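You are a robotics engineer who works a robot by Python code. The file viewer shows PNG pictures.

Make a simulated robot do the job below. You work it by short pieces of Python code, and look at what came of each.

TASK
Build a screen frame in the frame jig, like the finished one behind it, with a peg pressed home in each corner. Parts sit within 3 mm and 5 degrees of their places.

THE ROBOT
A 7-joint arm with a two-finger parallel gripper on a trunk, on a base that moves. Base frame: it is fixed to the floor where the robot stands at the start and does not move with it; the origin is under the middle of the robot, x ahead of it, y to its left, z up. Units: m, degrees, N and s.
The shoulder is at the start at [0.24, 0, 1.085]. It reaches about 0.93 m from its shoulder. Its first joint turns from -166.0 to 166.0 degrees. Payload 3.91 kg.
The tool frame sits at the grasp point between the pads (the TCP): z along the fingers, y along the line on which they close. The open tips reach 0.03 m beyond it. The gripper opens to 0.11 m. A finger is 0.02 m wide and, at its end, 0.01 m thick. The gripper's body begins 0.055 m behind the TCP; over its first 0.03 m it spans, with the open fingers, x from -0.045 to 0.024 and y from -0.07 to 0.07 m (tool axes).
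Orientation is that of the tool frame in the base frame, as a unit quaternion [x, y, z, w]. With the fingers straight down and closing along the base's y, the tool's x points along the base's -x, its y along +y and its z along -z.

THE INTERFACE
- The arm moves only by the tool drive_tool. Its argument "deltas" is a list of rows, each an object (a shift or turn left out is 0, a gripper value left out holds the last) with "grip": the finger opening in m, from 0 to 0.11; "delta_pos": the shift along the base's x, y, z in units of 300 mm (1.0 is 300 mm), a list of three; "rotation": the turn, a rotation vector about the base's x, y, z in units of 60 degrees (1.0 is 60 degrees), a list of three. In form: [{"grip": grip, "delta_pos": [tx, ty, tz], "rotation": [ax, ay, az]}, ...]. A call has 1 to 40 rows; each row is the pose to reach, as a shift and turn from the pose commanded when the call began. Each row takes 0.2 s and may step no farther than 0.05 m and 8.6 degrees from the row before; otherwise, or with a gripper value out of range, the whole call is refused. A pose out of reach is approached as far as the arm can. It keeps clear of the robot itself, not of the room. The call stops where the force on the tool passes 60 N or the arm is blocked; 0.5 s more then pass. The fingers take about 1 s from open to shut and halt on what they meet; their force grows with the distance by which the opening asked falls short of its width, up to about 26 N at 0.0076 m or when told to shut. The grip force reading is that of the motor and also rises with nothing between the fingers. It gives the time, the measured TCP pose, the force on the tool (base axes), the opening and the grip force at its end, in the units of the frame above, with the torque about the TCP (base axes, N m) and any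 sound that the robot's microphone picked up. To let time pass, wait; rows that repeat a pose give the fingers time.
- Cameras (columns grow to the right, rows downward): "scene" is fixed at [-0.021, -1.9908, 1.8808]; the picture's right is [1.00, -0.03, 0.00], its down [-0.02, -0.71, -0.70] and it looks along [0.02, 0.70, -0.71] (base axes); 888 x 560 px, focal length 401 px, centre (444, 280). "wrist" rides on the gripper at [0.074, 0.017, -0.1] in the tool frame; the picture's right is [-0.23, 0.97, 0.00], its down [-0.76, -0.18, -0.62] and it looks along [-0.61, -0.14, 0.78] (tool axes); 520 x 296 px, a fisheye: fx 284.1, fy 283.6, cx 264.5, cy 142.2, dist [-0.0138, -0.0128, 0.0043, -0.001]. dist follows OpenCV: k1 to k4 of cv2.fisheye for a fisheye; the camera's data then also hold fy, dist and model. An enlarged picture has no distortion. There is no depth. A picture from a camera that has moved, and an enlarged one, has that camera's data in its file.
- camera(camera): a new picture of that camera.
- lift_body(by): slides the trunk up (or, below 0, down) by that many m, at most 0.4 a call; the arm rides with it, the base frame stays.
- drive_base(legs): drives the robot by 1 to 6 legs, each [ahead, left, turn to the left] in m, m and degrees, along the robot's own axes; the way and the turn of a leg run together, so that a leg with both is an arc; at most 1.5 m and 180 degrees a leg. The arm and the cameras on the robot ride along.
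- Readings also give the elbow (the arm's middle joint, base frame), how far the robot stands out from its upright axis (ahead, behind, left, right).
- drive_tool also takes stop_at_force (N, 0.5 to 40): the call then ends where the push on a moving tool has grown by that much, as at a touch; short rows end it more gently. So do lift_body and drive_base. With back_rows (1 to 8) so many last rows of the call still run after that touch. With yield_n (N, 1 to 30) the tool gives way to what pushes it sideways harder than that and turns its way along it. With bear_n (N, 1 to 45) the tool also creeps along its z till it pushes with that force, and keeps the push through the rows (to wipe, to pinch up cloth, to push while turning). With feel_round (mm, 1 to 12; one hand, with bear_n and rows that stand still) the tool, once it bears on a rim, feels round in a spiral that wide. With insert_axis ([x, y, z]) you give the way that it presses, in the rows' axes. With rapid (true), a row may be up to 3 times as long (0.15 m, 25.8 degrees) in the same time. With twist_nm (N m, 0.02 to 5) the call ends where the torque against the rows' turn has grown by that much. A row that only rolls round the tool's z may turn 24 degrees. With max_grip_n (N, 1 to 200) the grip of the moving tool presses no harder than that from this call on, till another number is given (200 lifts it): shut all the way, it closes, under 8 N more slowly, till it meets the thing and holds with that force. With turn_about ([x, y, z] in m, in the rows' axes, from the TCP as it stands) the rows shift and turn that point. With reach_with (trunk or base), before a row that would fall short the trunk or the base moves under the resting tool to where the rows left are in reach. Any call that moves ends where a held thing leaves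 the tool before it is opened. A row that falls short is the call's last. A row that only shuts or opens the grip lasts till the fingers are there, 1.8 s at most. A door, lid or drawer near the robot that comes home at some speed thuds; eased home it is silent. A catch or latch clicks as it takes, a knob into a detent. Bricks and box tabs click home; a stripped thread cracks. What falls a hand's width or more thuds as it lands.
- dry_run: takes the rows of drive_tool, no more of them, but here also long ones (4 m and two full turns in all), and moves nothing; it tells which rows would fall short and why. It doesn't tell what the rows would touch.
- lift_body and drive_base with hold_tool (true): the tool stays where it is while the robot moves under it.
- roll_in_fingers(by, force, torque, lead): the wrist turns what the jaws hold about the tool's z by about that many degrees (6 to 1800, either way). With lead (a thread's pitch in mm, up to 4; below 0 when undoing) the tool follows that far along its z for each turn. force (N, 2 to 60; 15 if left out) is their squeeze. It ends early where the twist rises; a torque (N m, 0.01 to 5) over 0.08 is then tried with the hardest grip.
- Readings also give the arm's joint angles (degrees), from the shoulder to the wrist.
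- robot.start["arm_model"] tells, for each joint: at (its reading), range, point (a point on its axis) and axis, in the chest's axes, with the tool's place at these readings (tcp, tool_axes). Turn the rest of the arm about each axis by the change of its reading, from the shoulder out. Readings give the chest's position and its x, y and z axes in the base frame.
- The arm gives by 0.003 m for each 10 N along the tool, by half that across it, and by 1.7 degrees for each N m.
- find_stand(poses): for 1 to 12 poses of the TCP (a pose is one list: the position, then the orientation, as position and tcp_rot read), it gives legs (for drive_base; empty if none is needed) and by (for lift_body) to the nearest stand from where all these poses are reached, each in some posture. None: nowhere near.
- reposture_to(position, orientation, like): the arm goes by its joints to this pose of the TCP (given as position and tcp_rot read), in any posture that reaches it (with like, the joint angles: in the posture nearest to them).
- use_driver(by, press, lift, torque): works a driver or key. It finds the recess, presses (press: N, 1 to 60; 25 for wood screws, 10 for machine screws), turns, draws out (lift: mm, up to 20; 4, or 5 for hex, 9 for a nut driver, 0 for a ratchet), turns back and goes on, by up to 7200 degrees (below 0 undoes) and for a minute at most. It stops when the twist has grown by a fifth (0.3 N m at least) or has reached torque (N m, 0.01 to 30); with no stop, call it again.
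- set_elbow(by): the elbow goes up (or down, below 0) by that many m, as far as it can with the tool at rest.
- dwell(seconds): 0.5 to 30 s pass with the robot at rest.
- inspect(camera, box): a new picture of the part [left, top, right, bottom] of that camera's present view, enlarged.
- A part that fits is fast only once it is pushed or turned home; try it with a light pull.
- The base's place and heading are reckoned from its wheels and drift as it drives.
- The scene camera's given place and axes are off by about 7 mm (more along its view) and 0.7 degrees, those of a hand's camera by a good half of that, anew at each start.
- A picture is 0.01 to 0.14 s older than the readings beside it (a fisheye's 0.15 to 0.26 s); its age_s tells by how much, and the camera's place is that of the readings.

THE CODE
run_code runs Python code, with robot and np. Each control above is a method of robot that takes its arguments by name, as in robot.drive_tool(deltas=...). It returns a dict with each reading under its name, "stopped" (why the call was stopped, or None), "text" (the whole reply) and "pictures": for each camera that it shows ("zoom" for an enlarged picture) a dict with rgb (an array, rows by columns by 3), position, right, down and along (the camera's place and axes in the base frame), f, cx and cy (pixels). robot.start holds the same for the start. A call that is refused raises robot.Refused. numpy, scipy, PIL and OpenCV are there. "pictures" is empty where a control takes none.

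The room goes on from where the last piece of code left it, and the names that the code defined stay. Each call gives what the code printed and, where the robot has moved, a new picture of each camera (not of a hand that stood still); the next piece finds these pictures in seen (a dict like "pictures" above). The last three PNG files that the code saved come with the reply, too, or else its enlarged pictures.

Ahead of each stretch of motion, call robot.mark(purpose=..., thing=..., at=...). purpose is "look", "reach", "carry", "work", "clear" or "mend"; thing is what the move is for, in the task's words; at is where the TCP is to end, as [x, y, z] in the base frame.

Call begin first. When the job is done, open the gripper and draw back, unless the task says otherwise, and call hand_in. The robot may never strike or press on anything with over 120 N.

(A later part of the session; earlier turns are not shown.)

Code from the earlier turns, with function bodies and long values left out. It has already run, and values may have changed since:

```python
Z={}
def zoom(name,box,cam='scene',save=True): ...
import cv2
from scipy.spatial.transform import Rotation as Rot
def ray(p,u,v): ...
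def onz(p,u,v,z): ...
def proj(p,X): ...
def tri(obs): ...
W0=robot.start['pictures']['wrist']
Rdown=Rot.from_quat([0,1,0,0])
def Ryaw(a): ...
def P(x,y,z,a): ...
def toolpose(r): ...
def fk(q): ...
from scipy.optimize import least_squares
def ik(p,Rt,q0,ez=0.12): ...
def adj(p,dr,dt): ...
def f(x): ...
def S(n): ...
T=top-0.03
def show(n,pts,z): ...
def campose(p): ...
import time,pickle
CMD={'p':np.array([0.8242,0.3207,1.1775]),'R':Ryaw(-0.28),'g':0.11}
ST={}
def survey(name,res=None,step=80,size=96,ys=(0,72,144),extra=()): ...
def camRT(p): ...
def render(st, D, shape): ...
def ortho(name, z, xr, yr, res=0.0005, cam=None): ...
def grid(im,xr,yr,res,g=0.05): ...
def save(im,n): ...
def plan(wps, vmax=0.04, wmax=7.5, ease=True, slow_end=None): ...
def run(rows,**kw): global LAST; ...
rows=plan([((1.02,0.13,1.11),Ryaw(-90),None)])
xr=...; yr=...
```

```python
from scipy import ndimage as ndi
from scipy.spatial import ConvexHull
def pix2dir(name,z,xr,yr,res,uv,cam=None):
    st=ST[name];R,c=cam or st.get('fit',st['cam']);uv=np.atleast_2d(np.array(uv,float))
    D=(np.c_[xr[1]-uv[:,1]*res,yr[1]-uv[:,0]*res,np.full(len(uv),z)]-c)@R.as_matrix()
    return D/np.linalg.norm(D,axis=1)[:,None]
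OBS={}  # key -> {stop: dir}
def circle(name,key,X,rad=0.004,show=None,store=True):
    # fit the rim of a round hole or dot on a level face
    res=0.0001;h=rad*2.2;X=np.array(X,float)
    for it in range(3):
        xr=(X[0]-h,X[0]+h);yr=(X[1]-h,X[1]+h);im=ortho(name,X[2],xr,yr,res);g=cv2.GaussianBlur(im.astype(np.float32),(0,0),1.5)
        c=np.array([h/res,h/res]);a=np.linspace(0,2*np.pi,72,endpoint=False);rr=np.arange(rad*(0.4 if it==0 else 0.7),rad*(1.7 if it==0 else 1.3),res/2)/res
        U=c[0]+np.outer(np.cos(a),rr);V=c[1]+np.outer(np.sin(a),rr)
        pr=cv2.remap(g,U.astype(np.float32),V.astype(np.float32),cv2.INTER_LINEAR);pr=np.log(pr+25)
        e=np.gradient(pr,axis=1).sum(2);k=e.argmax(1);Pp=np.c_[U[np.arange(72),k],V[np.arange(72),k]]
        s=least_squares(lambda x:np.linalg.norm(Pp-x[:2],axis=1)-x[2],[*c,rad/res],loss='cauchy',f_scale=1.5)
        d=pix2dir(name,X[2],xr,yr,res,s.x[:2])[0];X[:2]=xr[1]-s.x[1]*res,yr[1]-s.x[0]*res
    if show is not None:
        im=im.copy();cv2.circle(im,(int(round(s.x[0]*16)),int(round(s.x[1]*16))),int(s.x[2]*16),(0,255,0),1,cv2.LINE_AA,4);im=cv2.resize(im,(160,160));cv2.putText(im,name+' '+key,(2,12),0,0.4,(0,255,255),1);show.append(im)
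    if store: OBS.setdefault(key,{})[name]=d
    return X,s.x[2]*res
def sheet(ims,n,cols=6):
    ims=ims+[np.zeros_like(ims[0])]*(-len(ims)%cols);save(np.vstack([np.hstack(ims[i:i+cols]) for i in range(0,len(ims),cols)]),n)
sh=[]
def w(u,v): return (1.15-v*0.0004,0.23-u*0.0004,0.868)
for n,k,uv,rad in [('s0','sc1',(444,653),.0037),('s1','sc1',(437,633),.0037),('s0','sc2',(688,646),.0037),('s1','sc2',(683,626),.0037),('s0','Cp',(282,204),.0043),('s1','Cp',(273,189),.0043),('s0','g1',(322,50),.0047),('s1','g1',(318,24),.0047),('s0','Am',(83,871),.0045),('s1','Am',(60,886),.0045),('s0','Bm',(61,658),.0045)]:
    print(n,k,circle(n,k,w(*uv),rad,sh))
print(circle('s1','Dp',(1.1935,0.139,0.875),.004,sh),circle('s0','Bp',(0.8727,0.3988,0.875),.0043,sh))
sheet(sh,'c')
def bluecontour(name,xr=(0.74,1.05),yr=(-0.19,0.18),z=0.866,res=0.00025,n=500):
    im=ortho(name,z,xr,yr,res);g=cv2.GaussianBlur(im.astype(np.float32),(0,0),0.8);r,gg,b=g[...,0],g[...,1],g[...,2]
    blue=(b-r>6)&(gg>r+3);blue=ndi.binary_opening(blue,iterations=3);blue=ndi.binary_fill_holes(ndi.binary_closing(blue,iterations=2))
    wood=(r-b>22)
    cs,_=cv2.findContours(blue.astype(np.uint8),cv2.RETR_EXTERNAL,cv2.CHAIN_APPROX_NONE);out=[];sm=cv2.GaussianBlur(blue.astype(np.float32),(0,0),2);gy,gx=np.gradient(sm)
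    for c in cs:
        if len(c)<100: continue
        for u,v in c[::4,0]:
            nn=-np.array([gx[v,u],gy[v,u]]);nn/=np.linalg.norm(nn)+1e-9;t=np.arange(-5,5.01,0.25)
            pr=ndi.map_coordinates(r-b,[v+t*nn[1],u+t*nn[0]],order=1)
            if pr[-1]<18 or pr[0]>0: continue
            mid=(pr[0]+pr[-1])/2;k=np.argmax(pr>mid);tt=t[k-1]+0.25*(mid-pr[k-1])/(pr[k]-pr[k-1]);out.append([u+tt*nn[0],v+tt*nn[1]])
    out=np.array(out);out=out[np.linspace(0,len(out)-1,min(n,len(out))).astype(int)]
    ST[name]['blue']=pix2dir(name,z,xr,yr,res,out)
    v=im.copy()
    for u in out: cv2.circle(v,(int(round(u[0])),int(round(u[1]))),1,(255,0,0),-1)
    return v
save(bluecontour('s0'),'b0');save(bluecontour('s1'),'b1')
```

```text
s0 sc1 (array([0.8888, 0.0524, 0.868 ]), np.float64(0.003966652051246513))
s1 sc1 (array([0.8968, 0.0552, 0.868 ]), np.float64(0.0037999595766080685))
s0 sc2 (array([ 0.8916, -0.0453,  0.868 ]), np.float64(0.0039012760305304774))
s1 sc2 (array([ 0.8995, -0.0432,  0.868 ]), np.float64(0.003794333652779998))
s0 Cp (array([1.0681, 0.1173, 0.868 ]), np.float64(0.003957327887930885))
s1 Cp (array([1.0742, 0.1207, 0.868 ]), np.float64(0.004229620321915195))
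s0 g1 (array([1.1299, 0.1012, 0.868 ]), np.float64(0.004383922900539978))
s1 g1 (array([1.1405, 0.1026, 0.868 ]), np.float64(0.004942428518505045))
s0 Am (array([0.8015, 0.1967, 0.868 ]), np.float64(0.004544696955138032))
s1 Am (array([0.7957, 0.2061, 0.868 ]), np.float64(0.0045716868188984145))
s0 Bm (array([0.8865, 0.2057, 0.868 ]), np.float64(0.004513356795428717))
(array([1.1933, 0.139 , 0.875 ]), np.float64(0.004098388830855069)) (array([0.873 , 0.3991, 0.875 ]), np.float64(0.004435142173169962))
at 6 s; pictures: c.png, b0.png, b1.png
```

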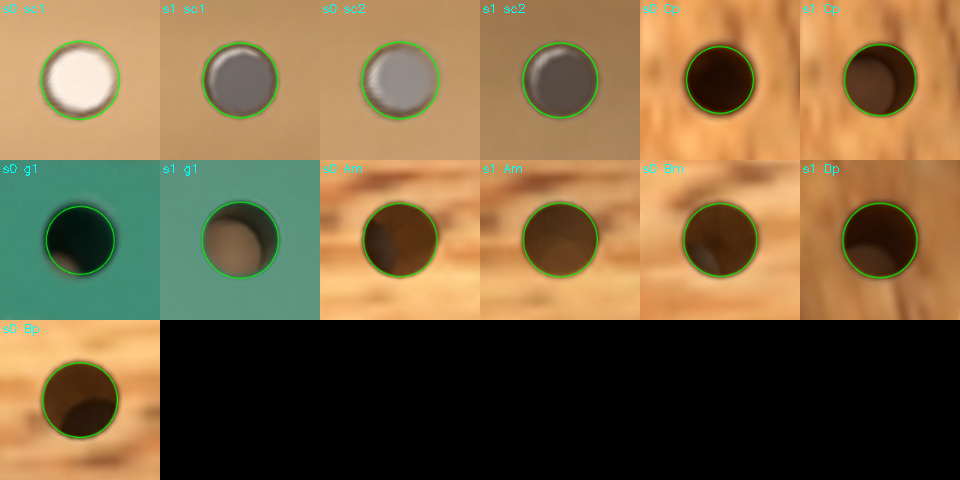

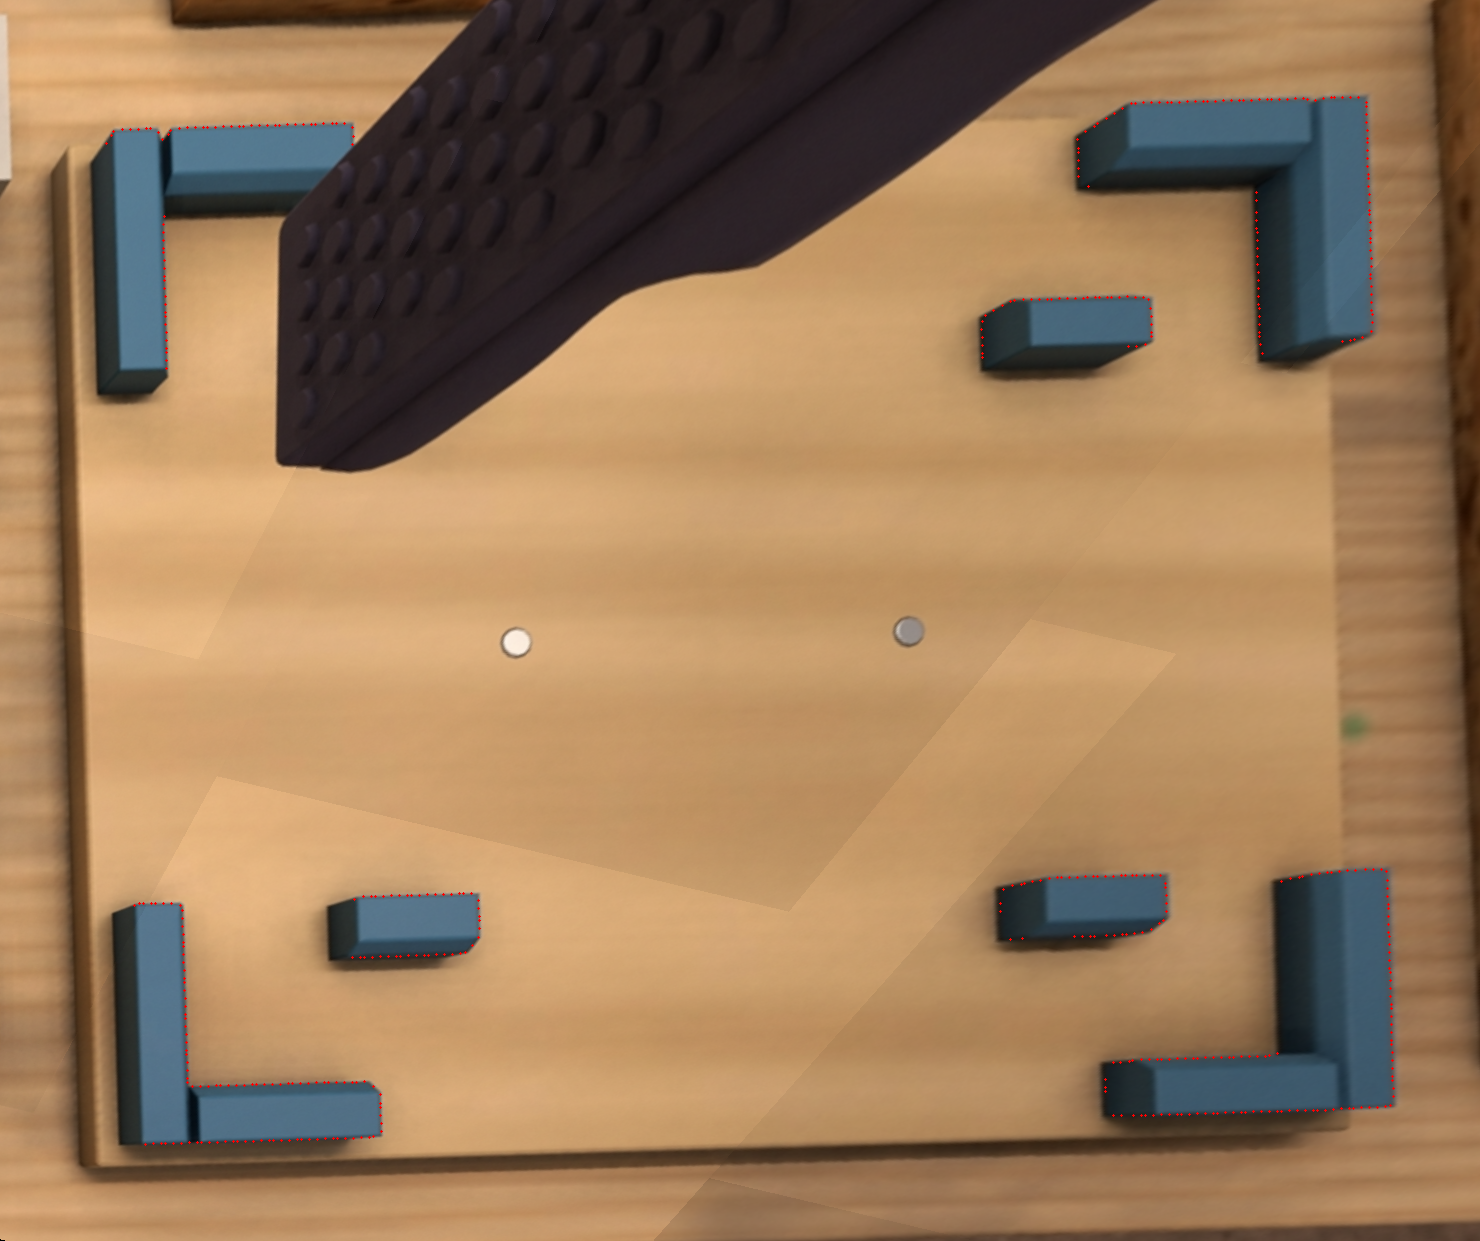

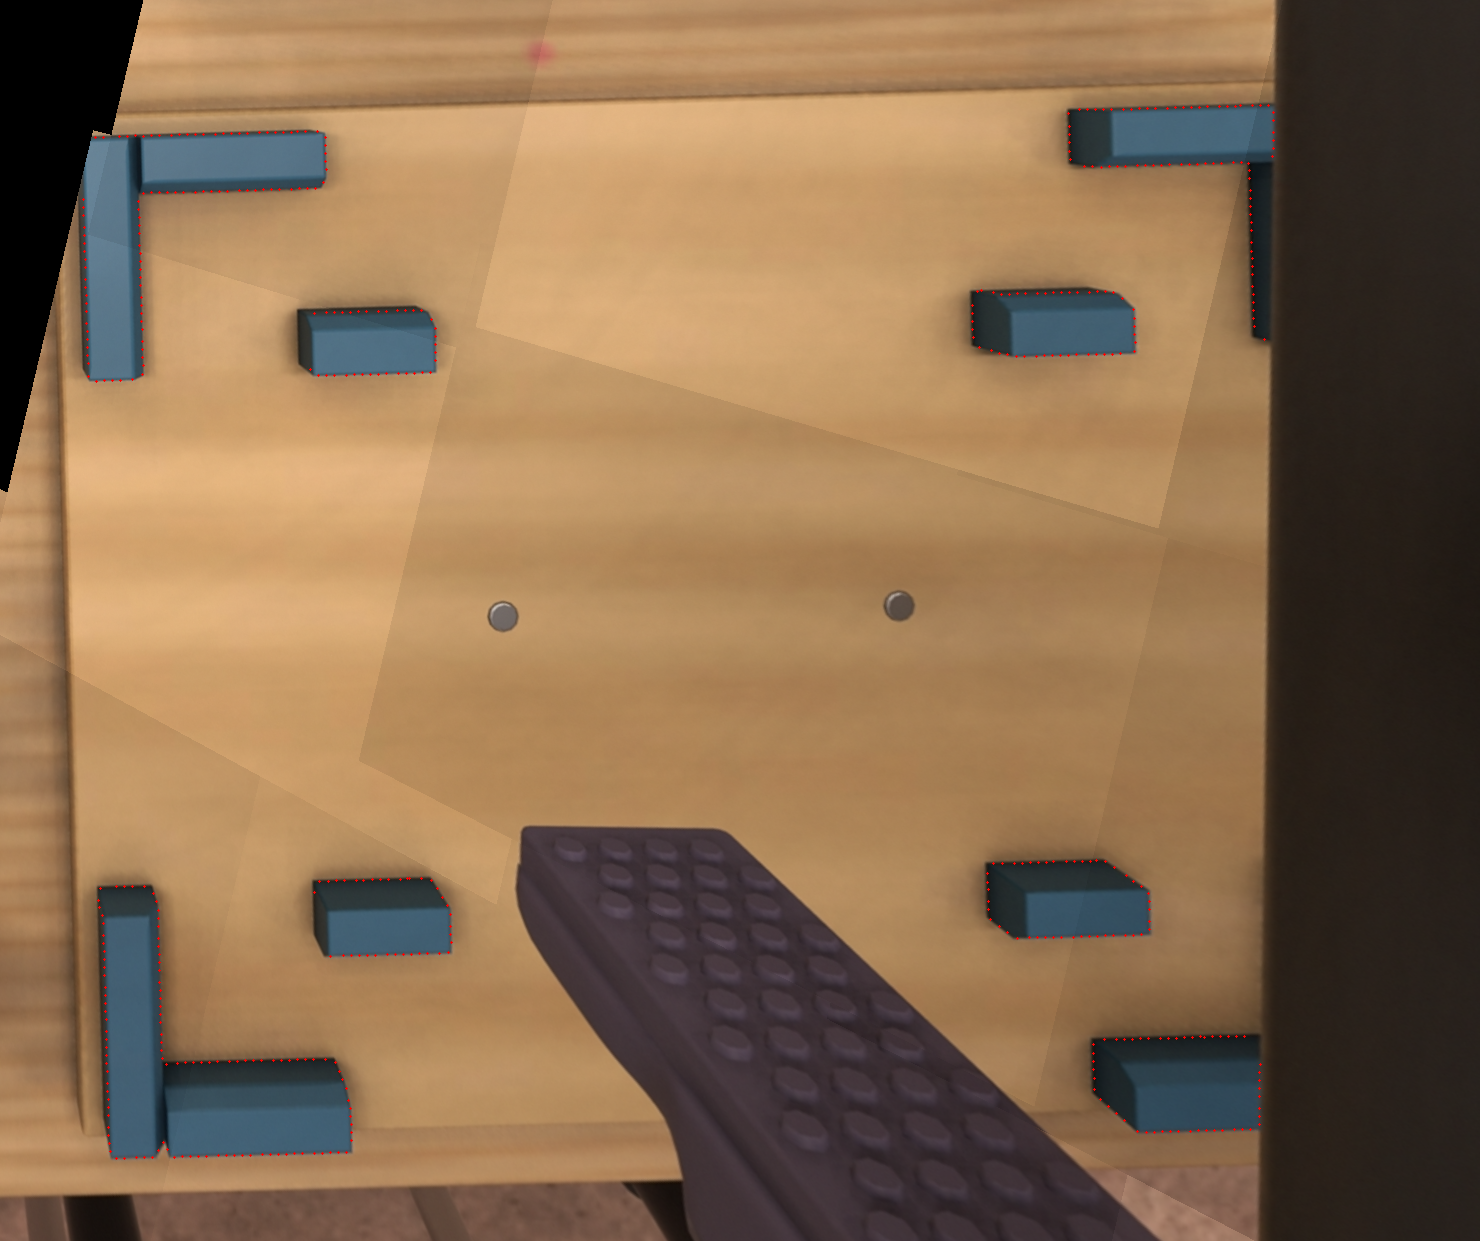

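```python
src=r'''
def prism(sec,L0,L1,M,t):
    # sec: convex section in (a,z), counter-clockwise; runs along b from L0 to L1; M,t map (a,b,z) to the world
    n=len(sec);V=np.array([[a,b,z] for b in(L0,L1) for a,z in sec])@M.T+t
    return V
def prism_topo(n):
    F=[[i,(i+1)%n,(i+1)%n+n,i+n] for i in range(n)]+[list(range(n)),list(range(n,2*n))]
    E=[(i,i+n,(i-1)%n,i) for i in range(n)]+[(i,(i+1)%n,i,n) for i in range(n)]+[(i+n,(i+1)%n+n,i,n+1) for i in range(n)]
    return F,E
def planes(V):
    F,E=prism_topo(len(V)//2);c=V.mean(0);N=[];Dd=[]
    for f in F:
        nn=np.cross(V[f[1]]-V[f[0]],V[f[2]]-V[f[1]]);nn/=np.linalg.norm(nn)
        if nn@(V[f[0]]-c)<0: nn=-nn
        N.append(nn);Dd.append(nn@V[f[0]])
    return np.array(N),np.array(Dd)
def hits(V,c,X,eps=0.0003):
    N,Dd=planes(V);Dd=Dd-eps;d=X-c;den=d@N.T;num=Dd-N@c
    with np.errstate(all='ignore'): t=num/den
    t0=np.where(den<0,t,-np.inf).max(1);t1=np.where(den>0,t,np.inf).min(1)
    return (t0<t1)&(t0<1)&(t1>0)
def Rz(a): c,s=np.cos(a),np.sin(a);return np.array([[c,-s,0],[s,c,0],[0,0,1.]])
def box(x0,x1,y0,y1,z0,z1,M=np.eye(3),t=np.zeros(3)): return prism([(x0,z0),(x1,z0),(x1,z1),(x0,z1)],y0,y1,M,t)
def jig_solids(P):
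    x,y,a=P['jig'];zp=P['zp'][0];h,w_,cw,ch,A,B,lx,ly,gap,y0,y1=P['jd'];M=Rz(a);t=np.array([x,y,zp]);out=[]
    sec=[(0,0),(w_,0),(w_,h),(cw,h),(0,h-ch)]
    for sx in(1,-1):
        for sy in(1,-1):
            out.append(prism(sec,B-ly,B,M@np.diag([sx,sy,1.]),t+M@[sx*A,0,0]))
            out.append(prism(sec,A-lx,A+w_,M@np.array([[0,sx,0],[sy,0,0],[0,0,1.]]),t+M@[0,sy*B,0]))
            out.append(prism(sec,y0,y1,M@np.diag([-sx,sy,1.]),t+M@[sx*(A-gap),0,0]))
    return out
def rail_local(P,long):
    W,H,LL,LS,lap=P['rd'];L=(LL if long else LS)/2
    if long: return [box(-W/2,W/2,-L,L,0,H/2),box(-W/2,W/2,-L+lap,L-lap,H/2,H)]
    return [box(-W/2,W/2,-L,L,H/2,H),box(-W/2,W/2,-L+lap,L-lap,0,H/2)]
def rail_frame(P,k):
    v=P[k];return Rz(v[2]),np.array([v[0],v[1],P[OBJ[k]['z']][0]])
def solids(P,k):
    if k=='jig': return jig_solids(P)
    M,t=rail_frame(P,k);return [V@M.T+t for V in rail_local(P,OBJ[k]['long'])]
def hole(P,k,s):
    W,H,LL,LS,lap=P['rd'];M,t=rail_frame(P,k);lg=OBJ[k]['long']
    return M@[0,s*P['hs'][0 if lg else 1]/2,H/2 if lg else H]+t
def toolfit(P,n):
    st=ST[n];d=P['T'+n];return Rot.from_rotvec(d[3:])*st['R0'],st['p0']+d[:3]
def camfit(P,n):
    R,p=toolfit(P,n);he=P['he'];return R*HE_R*Rot.from_rotvec(he[3:]),p+R.apply(HE_p+he[:3])
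def gripper_solids(P,n):
    R,p=toolfit(P,n);M=R.as_matrix();o=ST[n]['opening']/2
    return [box(-.017,.017,o-.003,o+.014,-.06,.037,M,p),box(-.017,.017,-o-.014,-o+.003,-.06,.037,M,p),box(-.017,.019,o,o+.02,-.06,.005,M,p),box(-.017,.019,-o-.02,-o,-.06,.005,M,p),box(-.045,.027,-.072,.072,-.085,-.05,M,p)]
EDG={}
def measure_edges(n,k,others=(),search=0.002,spacing=0.004,thr=0.10,extra=()):
    st=ST[n];R,c=camfit(P,n);Rm=R.as_matrix();sol=solids(P,k);occ=sol+[V for o in others for V in solids(P,o)]+gripper_solids(P,n)+list(extra);rec=[]
    for si,V in enumerate(sol):
        F,E=prism_topo(len(V)//2);N,Dd=planes(V);fd=(N@c-Dd)/np.linalg.norm(c-V.mean(0));front=fd>0
        for i,j,f1,f2 in E:
            if not(front[f1] or front[f2]): continue
            L=np.linalg.norm(V[j]-V[i])
            if L<0.007: continue
            if k!='jig':
                zl=V[[i,j],2]-P[OBJ[k]['z']][0];H=P['rd'][1]
                if np.all(abs(zl-H/2)<1e-4) and (si==1 or (L>0.05)): continue
                if np.all(zl<1e-4): continue
            else:
                if np.all(V[[i,j],2]<P['zp'][0]+1e-4) and not USEBOT: continue
                if front[f1] and front[f2] and min(fd[f1],fd[f2])<0.2: continue
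                if min(abs(fd[f1]),abs(fd[f2]))<0.12 and front[f1]!=front[f2] and max(fd[f1],fd[f2])<0.12: continue
            ts=np.linspace(0.0025/L,1-0.0025/L,max(2,int(L/spacing)));X=V[i]+np.outer(ts,V[j]-V[i]);ok=np.ones(len(X),bool)
            for O in occ: ok&=~hits(O,c,X)
            for x in X[ok]: rec.append((si,i,j,x,(V[j]-V[i])/L))
    if not rec: EDG[(n,k)]=None;return 0
    X=np.array([r[3] for r in rec]);Tn=np.array([r[4] for r in rec]);Nn=np.cross(Tn,X-c);Nn/=np.linalg.norm(Nn,axis=1)[:,None]
    dist=np.linalg.norm(X-c,axis=1);stp=dist[:,None]*0.00025;m=int(search/stp.mean())+6;s=np.arange(-m,m+1)[None,:]*stp
    pr=0;valid=np.ones(len(X),bool)
    for o in(-.0012,-.0006,0,.0006,.0012):
        Y=(X+Tn*o)[:,None,:]+s[...,None]*Nn[:,None,:];im=render(st,(Y.reshape(-1,3)-c)@Rm,s.shape).astype(float);valid&=(im.sum(2)>0).all(1);pr=pr+im/5
    pr=ndi.gaussian_filter1d(pr,1.5,axis=1);G=np.linalg.norm(np.gradient(pr,axis=1),axis=2);G[:,:4]=0;G[:,-4:]=0
    kk=(G*np.exp(-0.5*(s/search)**2)).argmax(1);kk=np.clip(kk,1,2*m-1);ii=np.arange(len(X));a,b,cc=G[ii,kk-1],G[ii,kk],G[ii,kk+1]
    off=(kk-m+np.clip(0.5*(a-cc)/(a-2*b+cc-1e-9),-1,1))*stp[:,0];good=valid&(b>thr*25)&(kk>4)&(kk<2*m-4)
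    D=(X+off[:,None]*Nn-c)@Rm;D/=np.linalg.norm(D,axis=1)[:,None]
    EDG[(n,k)]=(np.array([r[:3] for r in rec])[good],D[good]) if good.sum()>2 else None
    return int(good.sum())
def edge_res(P,n,k,sol=None,cam=None):
    idx,D=EDG[(n,k)];R,c=cam or camfit(P,n);sol=np.array(sol if sol is not None else solids(P,k));A=sol[idx[:,0],idx[:,1]];B=sol[idx[:,0],idx[:,2]]
    N=np.cross(A-c,B-c);N/=np.linalg.norm(N,axis=1)[:,None];return (N*(D@R.as_matrix().T)).sum(1)
def point(P,key):
    if key in HOLES: return hole(P,*HOLES[key])
    if key in('sc1','sc2'): return np.r_[P['X'+key],P['zp'][0]+P['scz'][0]]
    return P['X'+key]
def soft(r,c=2.): return np.sign(r)*c*np.sqrt(np.log1p((r/c)**2))
def resid(P,stops=None):
    r=[];cams={n:camfit(P,n) for n in ST if 'T'+n in P and(stops is None or n in stops)};sols={}
    for (n,k),e in EDG.items():
        if e is None or n not in cams: continue
        if k not in sols: sols[k]=solids(P,k)
        r.append(soft(edge_res(P,n,k,sols[k],cams[n])/0.0007)*min(1,np.sqrt(40/len(e[1])))*0.8)
    for key,o in OBS.items():
        if key not in HOLES and 'X'+key not in P: continue
        X=point(P,key)
        for n,d in o.items():
            if n not in cams: continue
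            R,c=cams[n];v=R.inv().apply(X-c);r.append(soft((v/np.linalg.norm(v)-d)/0.0003,3))
    for k,(m,s) in PRI.items(): r.append((P[k]-m)/s)
    return np.concatenate(r)
def solve(keys=None,stops=None,iters=8):
    keys=keys or list(P);x=np.concatenate([P[k] for k in keys]);sl=np.cumsum([0]+[len(P[k]) for k in keys])
    def f(x):
        Q=dict(P);Q.update({k:x[sl[i]:sl[i+1]] for i,k in enumerate(keys)});return resid(Q,stops)
    s=least_squares(f,x,x_scale=0.001,max_nfev=iters*3,diff_step=None)
    P.update({k:s.x[sl[i]:sl[i+1]].copy() for i,k in enumerate(keys)})
    try: sd=np.sqrt(np.diag(np.linalg.inv(s.jac.T@s.jac+1e-3*np.eye(len(x)))));SD.update({k:sd[sl[i]:sl[i+1]] for i,k in enumerate(keys)})
    except Exception as e: print(e)
    for n in ST:
        if 'T'+n in P: ST[n]['fit']=camfit(P,n)
    return s.cost
def addstop(n,usecmd=True):
    st=ST[n];Rc,c=st['cam'];Rt=Rc*HE_R.inv();Rs=[Rt,st['rot']]+([st['cmd']['R']] if usecmd else [])
    st['R0']=Rot.concatenate(Rs).mean();ps=[c-st['R0'].apply(HE_p),st['pos']]+([st['cmd']['p']] if usecmd else []);st['p0']=np.mean(ps,0)
    P['T'+n]=np.zeros(6);PRI['T'+n]=(np.zeros(6),np.r_[[0.0007]*3,[np.radians(0.1)]*3]);st['fit']=camfit(P,n)
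def overlay(n,ks,z,xr,yr,res,pts=True,extra=()):
    im=ortho(n,z,xr,yr,res).copy();R,c=ST[n]['fit']
    def px(X): Y=c+(X-c)*((z-c[2])/(X[...,2]-c[2]))[...,None];return np.stack([(yr[1]-Y[...,1])/res,(xr[1]-Y[...,0])/res],-1)
    for V in [V for k in ks for V in solids(P,k)]+list(extra):
        F,E=prism_topo(len(V)//2);N,Dd=planes(V);fr=N@c>Dd;U=(px(V)*16).astype(int)
        for i,j,f1,f2 in E:
            if fr[f1] or fr[f2]: cv2.line(im,tuple(map(int,U[i])),tuple(map(int,U[j])),(0,255,0),1,cv2.LINE_AA,4)
    if pts:
        for k in ks:
            if EDG.get((n,k)) is not None:
                for u in px(c+R.apply(EDG[(n,k)][1])): cv2.circle(im,(int(round(u[0])),int(round(u[1]))),1,(255,0,0),-1)
    return grid(im,xr,yr,res)
def report(keys=None):
    for k in keys or P: print(k,(P[k]*1000).round(1),'+-',(SD.get(k,0*P[k])*1000).round(1))
'''
exec(src);USEBOT=False;SD={}
HE_p=np.array([0.074,0.017,-0.1]);HE_R=Rot.concatenate([Rdown.inv()*camRT(W0)[0]]+[ST[n]['cmd']['R'].inv()*ST[n]['cam'][0] for n in ST]).mean()
OBJ={'C0':dict(long=True,z='zt'),'D0':dict(long=True,z='zt'),'A0':dict(long=False,z='zt'),'B0':dict(long=False,z='zt')}
HOLES={'Cp':('C0',1),'Dp':('D0',1),'Am':('A0',-1),'Bm':('B0',-1),'Bp':('B0',1)}
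P={'he':np.zeros(6),'zp':np.array([0.855]),'zt':np.array([0.846]),'scz':np.array([0.0005]),'jig':np.array([0.893,0.001,0.028]),'jd':np.array([.014,.015,.004,.004,.111,.141,.046,.046,.032,.07,.1]),'rd':np.array([.03,.03,.28,.22,.03]),'hs':np.array([.25,.19]),
 'C0':np.array([1.082,-0.005,0.05]),'D0':np.array([1.225,0.015,0.21]),'A0':np.array([0.80,0.295,0.015]),'B0':np.array([0.879,0.303,0.062]),'Xsc1':np.array([0.893,0.05]),'Xsc2':np.array([0.896,-0.05]),'Xg1':np.array([1.14,0.1,0.853])}
PRI={'he':(np.zeros(6),np.r_[[0.003]*3,[np.radians(0.3)]*3]),'scz':(np.array([0.0005]),0.0005),'rd':(P['rd'].copy(),0.003),'hs':(P['hs'].copy(),0.003),'jd':(P['jd'].copy(),0.003)}
for k in('C0','D0','A0','B0','jig'): PRI[k]=(P[k].copy(),np.array([.02,.02,.03]))
for n in ST: addstop(n)
print(solve(['he','Ts0','Ts1','zp','zt','Xsc1','Xsc2','Xg1','C0','D0','A0','B0']));report()
m=(P['Xsc1']+P['Xsc2'])/2;d=P['Xsc1']-P['Xsc2'];P['jig']=np.r_[m,np.arctan2(-d[0],d[1])]
xr=(0.75,1.28);yr=(-0.19,0.23)
for n in('s0','s1'): save(overlay(n,['jig','C0','D0','A0','B0'],0.868,xr,yr,0.0004),'o'+n)
```

```text
2.646008063042814
he [-4.6  2.3 -0.   0.8 -0.1 -4.8] +- [1.3 1.4 3.  1.9 3.6 4.1]
zp [858.7] +- [3.1]
zt [846.8] +- [3.1]
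scz [0.5] +- [0.]
jig [893.   1.  28.] +- [0. 0. 0.]
jd [ 14.  15.   4.   4. 111. 141.  46.  46.  32.  70. 100.] +- [0. 0. 0. 0. 0. 0. 0. 0. 0. 0. 0.]
rd [ 30.  30. 280. 220.  30.] +- [0. 0. 0. 0. 0.]
hs [250. 190.] +- [0. 0.]
C0 [1083.7   -9.6   49.6] +- [ 3.8  1.5 29.5]
D0 [1226.9   10.7  209.7] +- [ 3.8  2.1 29.5]
A0 [803.9 295.2  15.8] +- [ 2.9  0.9 29.7]
B0 [882.4 304.   62.4] +- [1.2 0.9 5.1]
Xsc1 [897.2  46.8] +- [0.9 0.9]
Xsc2 [900.5 -53.3] +- [1.2 1. ]
Xg1 [1146.5   95.2  855. ] +- [1.1 1.8 3.2]
Ts0 [ 0.1  0.2  0.2 -0.5 -0.   0.7] +- [0.7 0.7 0.6 1.6 1.7 1.3]
Ts1 [-0.1 -0.2 -0.2  0.3 -0.1 -0.3] +- [0.7 0.7 0.6 1.7 1.7 1.3]
at 6 s; pictures: os0.png, os1.png
```

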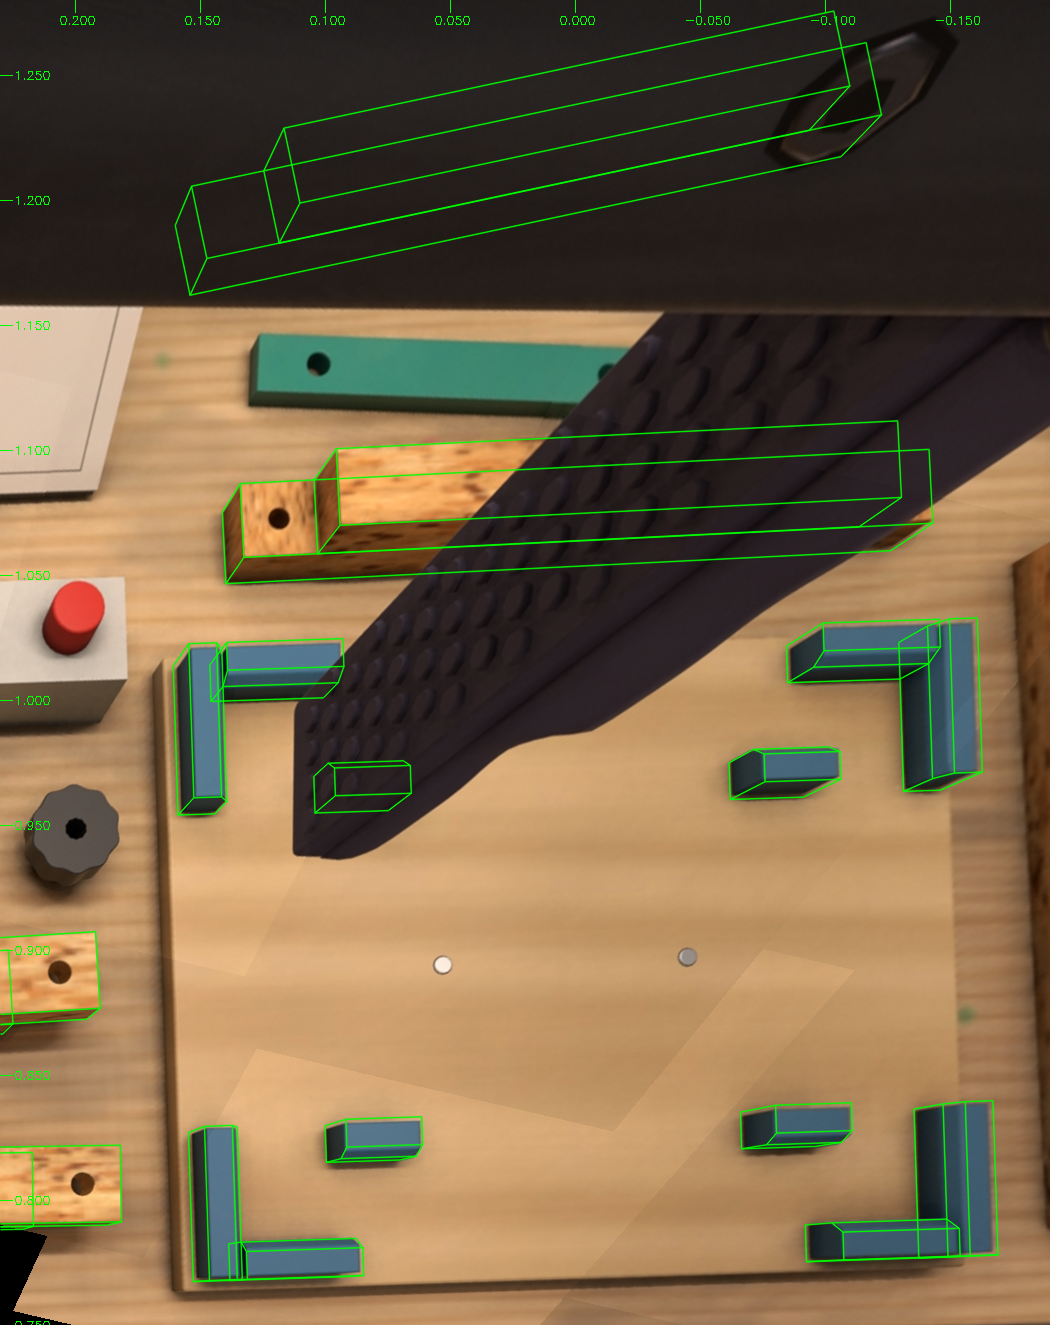

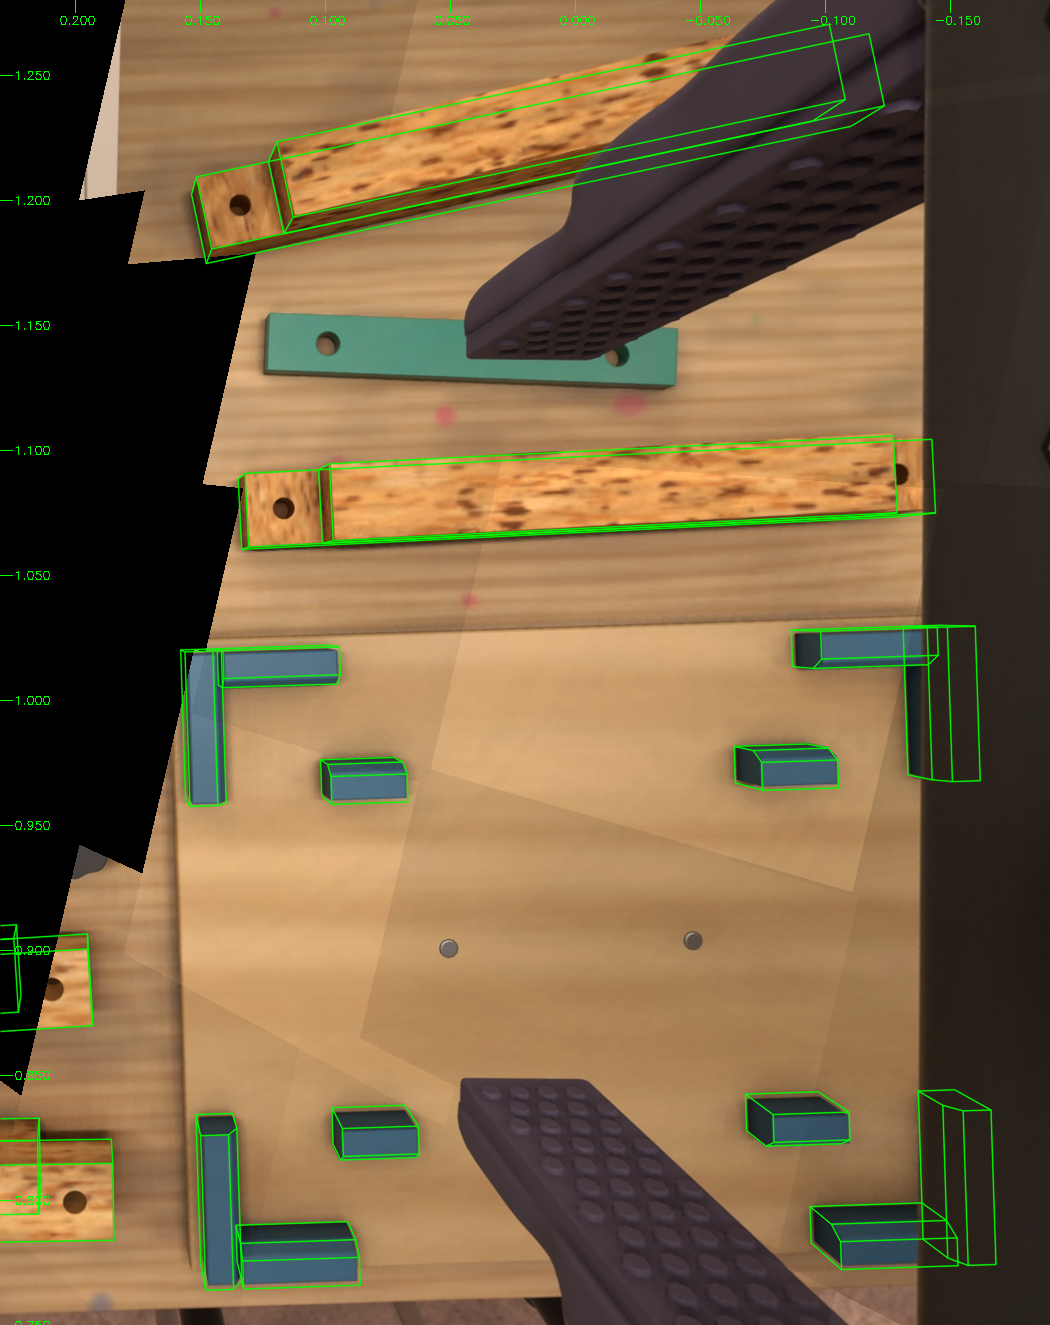

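```python
P['D0'][2]=0.225
USEBOT=True
for it,sr in enumerate((0.002,0.0012)):
    for n in('s0','s1'):
        print([measure_edges(n,k,search=sr) for k in('jig','C0','D0','A0','B0')])
    t0=time.time();print(solve(),time.time()-t0)
report()
for (n,k),e in EDG.items():
    if e is not None: print(n,k,np.median(abs(edge_res(P,n,k)))*1000)
save(overlay('s1',['jig','C0','D0','A0','B0'],0.868,(0.75,1.35),(-0.19,0.23),0.0004),'os1')
# fingertip corners in the tool frame, on the pad planes
he=P['he'];Rhe=HE_R*Rot.from_rotvec(he[3:]);phe=HE_p+he[:3]
def camdir(p,u,v): d=np.array([(u-p['cx'])/p['f'],(v-p['cy'])/p['f'],1]);return d/np.linalg.norm(d)
for n,s,uv in(('fL',-1,(316,110)),('fL',-1,(386,246)),('fR',1,(103,143)),('fR',1,(102,299))):
    d=Rhe.apply(camdir(Z[n],*uv));print(n,phe+d*(s*0.055-phe[1])/d[1],phe+d*(0.03-phe[2])/d[2])
R,c=ST['s1']['fit']
for uv in ((252,0),(156,389),(264,0),(166,392)):
    d=R.apply(camdir(Z['w_wall'],*uv));print('table back',c+d*(P['zt'][0]-c[2])/d[2])
```

```text
[407, 40, 0, 54, 135]
[259, 118, 70, 69, 35]
69.32688386300107 1.5640006065368652
[355, 40, 0, 57, 133]
[250, 117, 70, 69, 34]
43.51212457237815 1.3455402851104736
he [-5.   1.9 -0.   1.3 -0.8 -4.6] +- [1.3 1.5 3.  1.4 3.1 3.7]
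zp [859.8] +- [3.9]
zt [847.5] +- [4.]
scz [0.1] +- [0.3]
jig [898.3  -2.9  31.8] +- [1.1 1.3 4.7]
jd [ 12.9  13.9   2.9   4.1 110.5 140.5  45.   45.   31.2  70.   99.9] +- [0.3 0.2 0.1 0.3 0.7 0.9 0.4 0.4 0.3 0.5 0.7]
rd [ 29.6  29.9 279.7 219.1  30.2] +- [0.2 0.6 2.1 1.4 0.2]
hs [250.2 189.7] +- [2.1 1.2]
C0 [1083.6   -9.7   54.6] +- [1.9 1.8 4.7]
D0 [1228.2   11.   228.2] +- [2.6 2.3 5.1]
A0 [804.1 294.9  13. ] +- [1.1 1.3 4.8]
B0 [882.3 303.7  61.6] +- [1.1 1.3 4.7]
Xsc1 [896.9  47.1] +- [1. 1.]
Xsc2 [900.  -52.8] +- [1.3 1.5]
Xg1 [1145.6   95.3  855.7] +- [2.3 1.7 4. ]
Ts0 [ 0.1  0.2  0.3 -0.   0.1  0.5] +- [0.7 0.7 0.6 1.5 1.5 1.3]
Ts1 [-0.1 -0.2 -0.3  0.3  0.4 -0.2] +- [0.7 0.7 0.6 1.5 1.5 1.3]
s0 jig 0.15109537880431123
s0 C0 0.1315629279338426
s0 A0 0.1729423608119729
s0 B0 0.1446691939367417
s1 jig 0.13387411765236612
s1 C0 0.19905905098383664
s1 D0 0.2050950229769144
s1 A0 0.34955832800526165
s1 B0 0.19468064545474523
fL [ 0.009  -0.055   0.0336] [ 0.0106 -0.053   0.03  ]
fL [-0.0099 -0.055   0.0332] [-0.008  -0.0532  0.03  ]
fR [0.0118 0.055  0.0259] [0.01   0.0562 0.03  ]
fR [-0.0073  0.055   0.026 ] [-0.0098  0.0561  0.03  ]
table back [1.2973 0.166  0.8475]
table back [ 1.3073 -0.111   0.8475]
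table back [1.304  0.1644 0.8475]
table back [ 1.3172 -0.1167  0.8475]
at 6 s; pictures: os1.png
```

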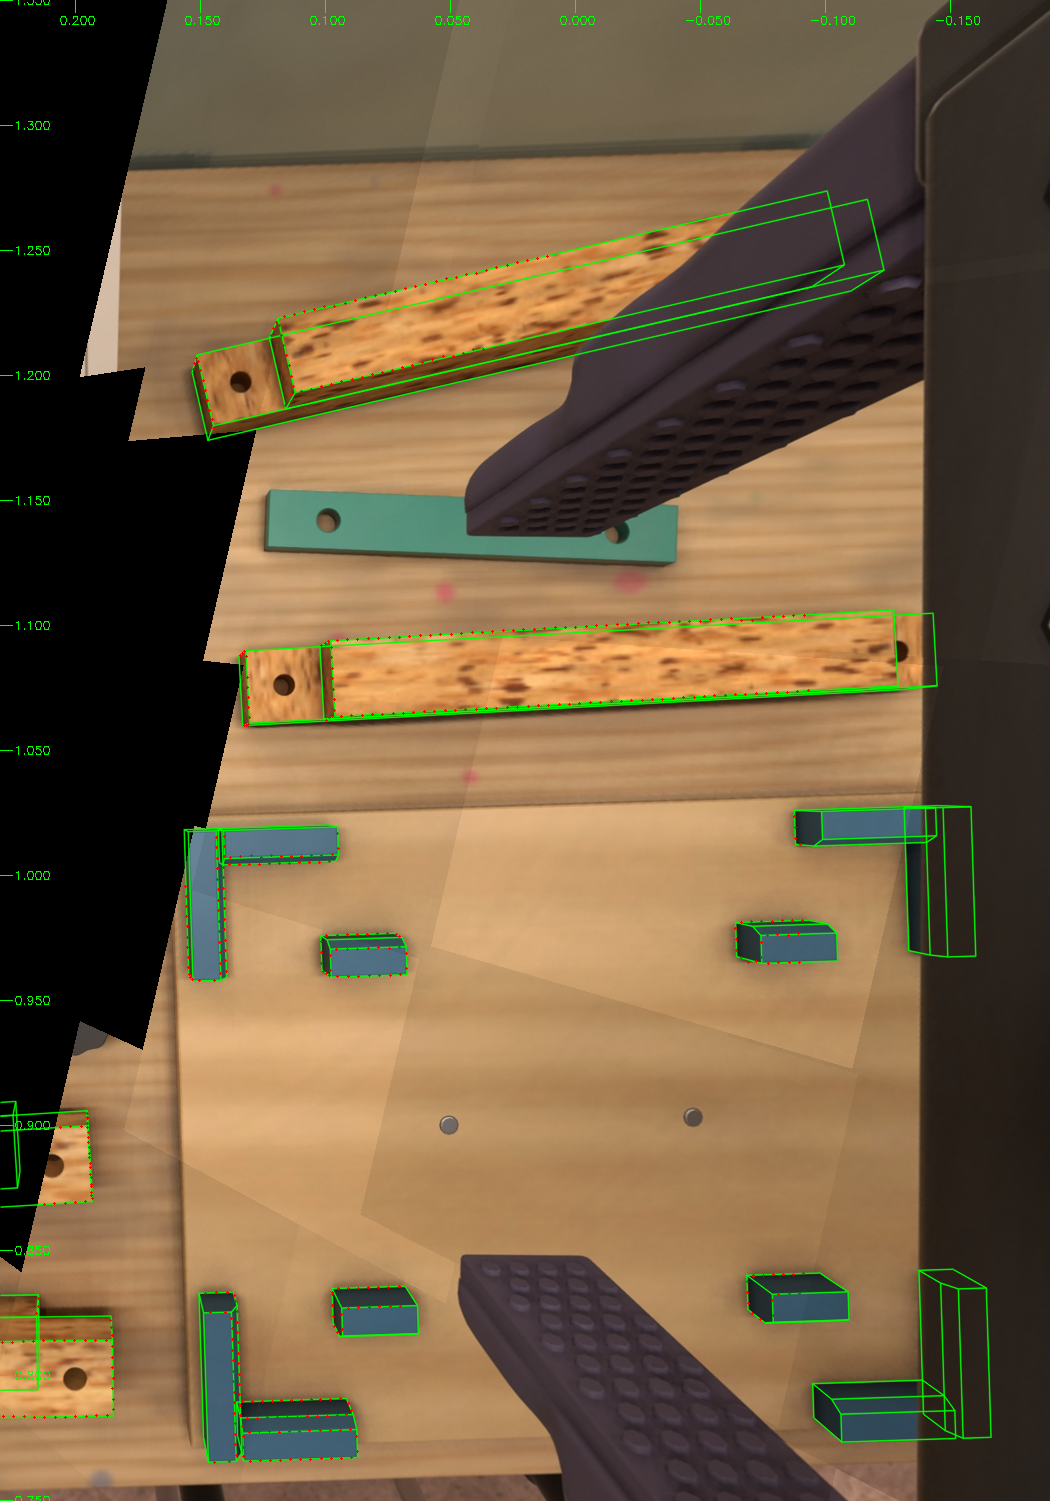

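```python
FING=[] # (dir, side, sx, opening)
for n,s,sx,uv in(('fL',-1,1,(316,110)),('fL',-1,-1,(386,246)),('fR',1,1,(103,143)),('fR',1,-1,(102,299))): FING.append((camdir(Z[n],*uv),s,sx,0.1101))
P['fw']=np.array([0.0095]);PRI['fw']=(np.array([0.0097]),0.0004)
_resid0=resid
def resid(P,stops=None):
    he=P['he'];Ri=(HE_R*Rot.from_rotvec(he[3:])).inv();p=HE_p+he[:3];r=[_resid0(P,stops)]
    for d,s,sx,o in FING:
        v=Ri.apply(np.array([sx*P['fw'][0],s*o/2,0.03])-p);r.append((v/np.linalg.norm(v)-d)/0.0025)
    return np.concatenate(r)
PRI['rd']=(np.array([.03,.03,.28,.22,.03]),np.array([.0005,.0003,.0005,.0005,.0005]));PRI['hs']=(np.array([.25,.19]),0.0002)
print(solve());report(['he','zp','zt','jig','jd','rd','C0','D0','A0','B0','fw','Ts0','Ts1'])
he=P['he'];Rhe=HE_R*Rot.from_rotvec(he[3:]);phe=HE_p+he[:3]
for uv in ((136,275),(119,303),(405,228),(428,267),(53,408),(520,408),(419,238)):
    d=Rhe.apply(camdir(Z['w0'],*uv));print(uv,phe+d*(0.024-phe[0])/d[0])
# silhouette of the body in the scene picture against the finger
save(Z['hand1']['rgb'][200:460,300:500].repeat(3,0).repeat(3,1),'h')
Rt,pt=toolfit(P,'s1')
for X in ([-.01,.065,.03],[-.01,.065,-.05],[-.045,.06,-.085],[-.045,.07,-.085],[0.024,.06,-.085],[0.024,.07,-.085],[-.045,.06,-.11],[0.024,.06,-.11]): print(X,(proj(S('hand1'),pt+Rt.apply(X))[0]-[300,200])*3)
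```

```text
49.87290081189475
he [-5.   0.5 -1.1  1.4  1.3 -7.6] +- [0.4 0.4 0.5 1.4 2.1 2.1]
zp [860.4] +- [0.9]
zt [848.1] +- [0.9]
jig [898.5  -4.   35.2] +- [0.8 0.8 2.7]
jd [ 12.9  14.    2.9   4.1 110.6 140.7  45.   45.   31.3  70.1 100.1] +- [0.3 0.1 0.1 0.3 0.2 0.3 0.3 0.3 0.2 0.3 0.3]
rd [ 29.6  30.  279.7 219.5  30.2] +- [0.1 0.3 0.3 0.3 0.1]
C0 [1083.9   -9.9   58.1] +- [0.9 0.8 2.8]
D0 [1228.5   11.3  231.7] +- [1.  1.  3.3]
A0 [803.2 293.9  16.2] +- [0.6 0.7 2.8]
B0 [881.4 303.   64.6] +- [0.6 0.6 2.7]
fw [9.7] +- [0.2]
Ts0 [-0.8  0.5  0.5  0.3  0.8 -0. ] +- [0.6 0.6 0.5 1.5 1.5 1.2]
Ts1 [ 0.8 -0.4 -0.5 -0.3 -0.3 -0.5] +- [0.6 0.6 0.5 1.5 1.5 1.2]
(136, 275) [ 0.024  -0.0544 -0.0606]
(119, 303) [ 0.024  -0.0518 -0.0733]
(405, 228) [ 0.024   0.057  -0.0572]
(428, 267) [ 0.024   0.0528 -0.0737]
(53, 408) [ 0.024  -0.0472 -0.0992]
(520, 408) [ 0.024   0.0474 -0.0996]
(419, 238) [ 0.024   0.0578 -0.0628]
[-0.01, 0.065, 0.03] [226.811  666.0341]
[-0.01, 0.065, -0.05] [328.5921 370.7002]
[-0.045, 0.06, -0.085] [407.4693 279.884 ]
[-0.045, 0.07, -0.085] [443.5166 279.2109]
[0.024, 0.06, -0.085] [309.5051 195.1865]
[0.024, 0.07, -0.085] [344.695  194.5355]
[-0.045, 0.06, -0.11] [442.0697 180.7709]
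[0.024, 0.06, -0.11] [342.3783  97.7021]
at 6 s; pictures: h.png
```

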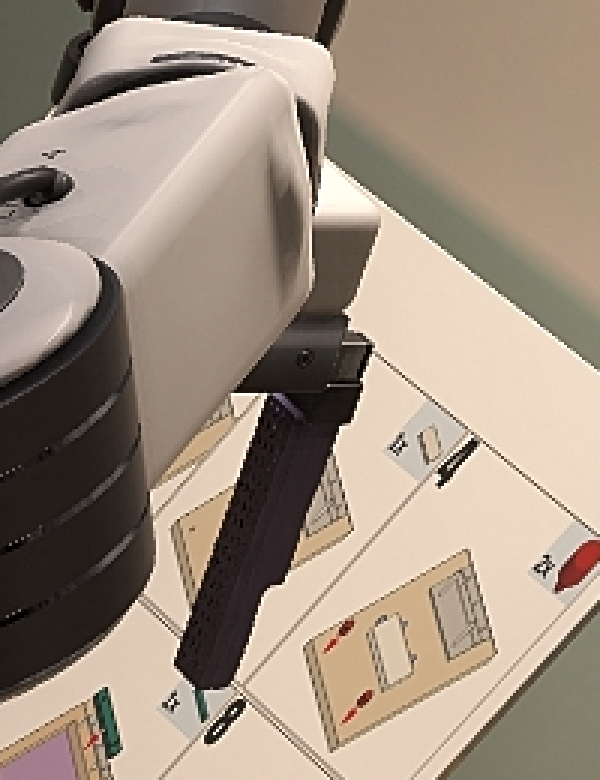

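```python
def railgrasp(k,off=0.0,h=0.008):
    M,t=rail_frame(P,k);return M@[0,off,h+0.03]+t,Ryaw(-90+np.degrees(P[k][2]))
g,Rg=railgrasp('D0',0.008);print(g)
rows=plan([(g+[-0.02,0.012,0.085],Rg,0.06),(g+[0,0,0.035],Rg,0.06),(g,Rg,0.06)])
print(robot.dry_run(deltas=rows)['text'])
robot.mark(purpose='reach',thing='far long rail',at=list(map(float,g)))
run(rows)
def survey2(name,boxes,res=None):
    survey(name,res=res,ys=(),extra=boxes)
MID=[(x,y,x+110,y+110) for y in(0,80) for x in(110,205,300)]
survey2('d1',MID+[(0,0,200,200),(320,0,520,200)])
addstop('d1');print(ST['d1']['p0']-CMD['p'])
save(overlay('d1',['D0'],P['zt'][0]+0.03,(1.12,1.34),(-0.1,0.1),0.00025),'o')
```

```text
[1.2267 0.019  0.8861]
every row is in reach
11 rows | stopped None | t 8.5 pos [1.2252, 0.0188, 0.8834] cmd [1.2267 0.019  0.8861] rot [0.622, 0.783, 0.002, 0.001] F [-0.8, -0.2, 0.3] M [0.0, 0.02, 0.03] open 0.0602 0.0 q [11.3, 92.5, -96.0, 38.5, -83.8, 88.0, -76.4] elbow [0.8845, -0.114, 1.097]
  > joints allow a turn about the tool's z of: [250.0, -90.0]
survey d1 8 15.8 s
[-0.0013 -0.0005 -0.0009]
at 9 s; pictures: scene, wrist, o.png
```

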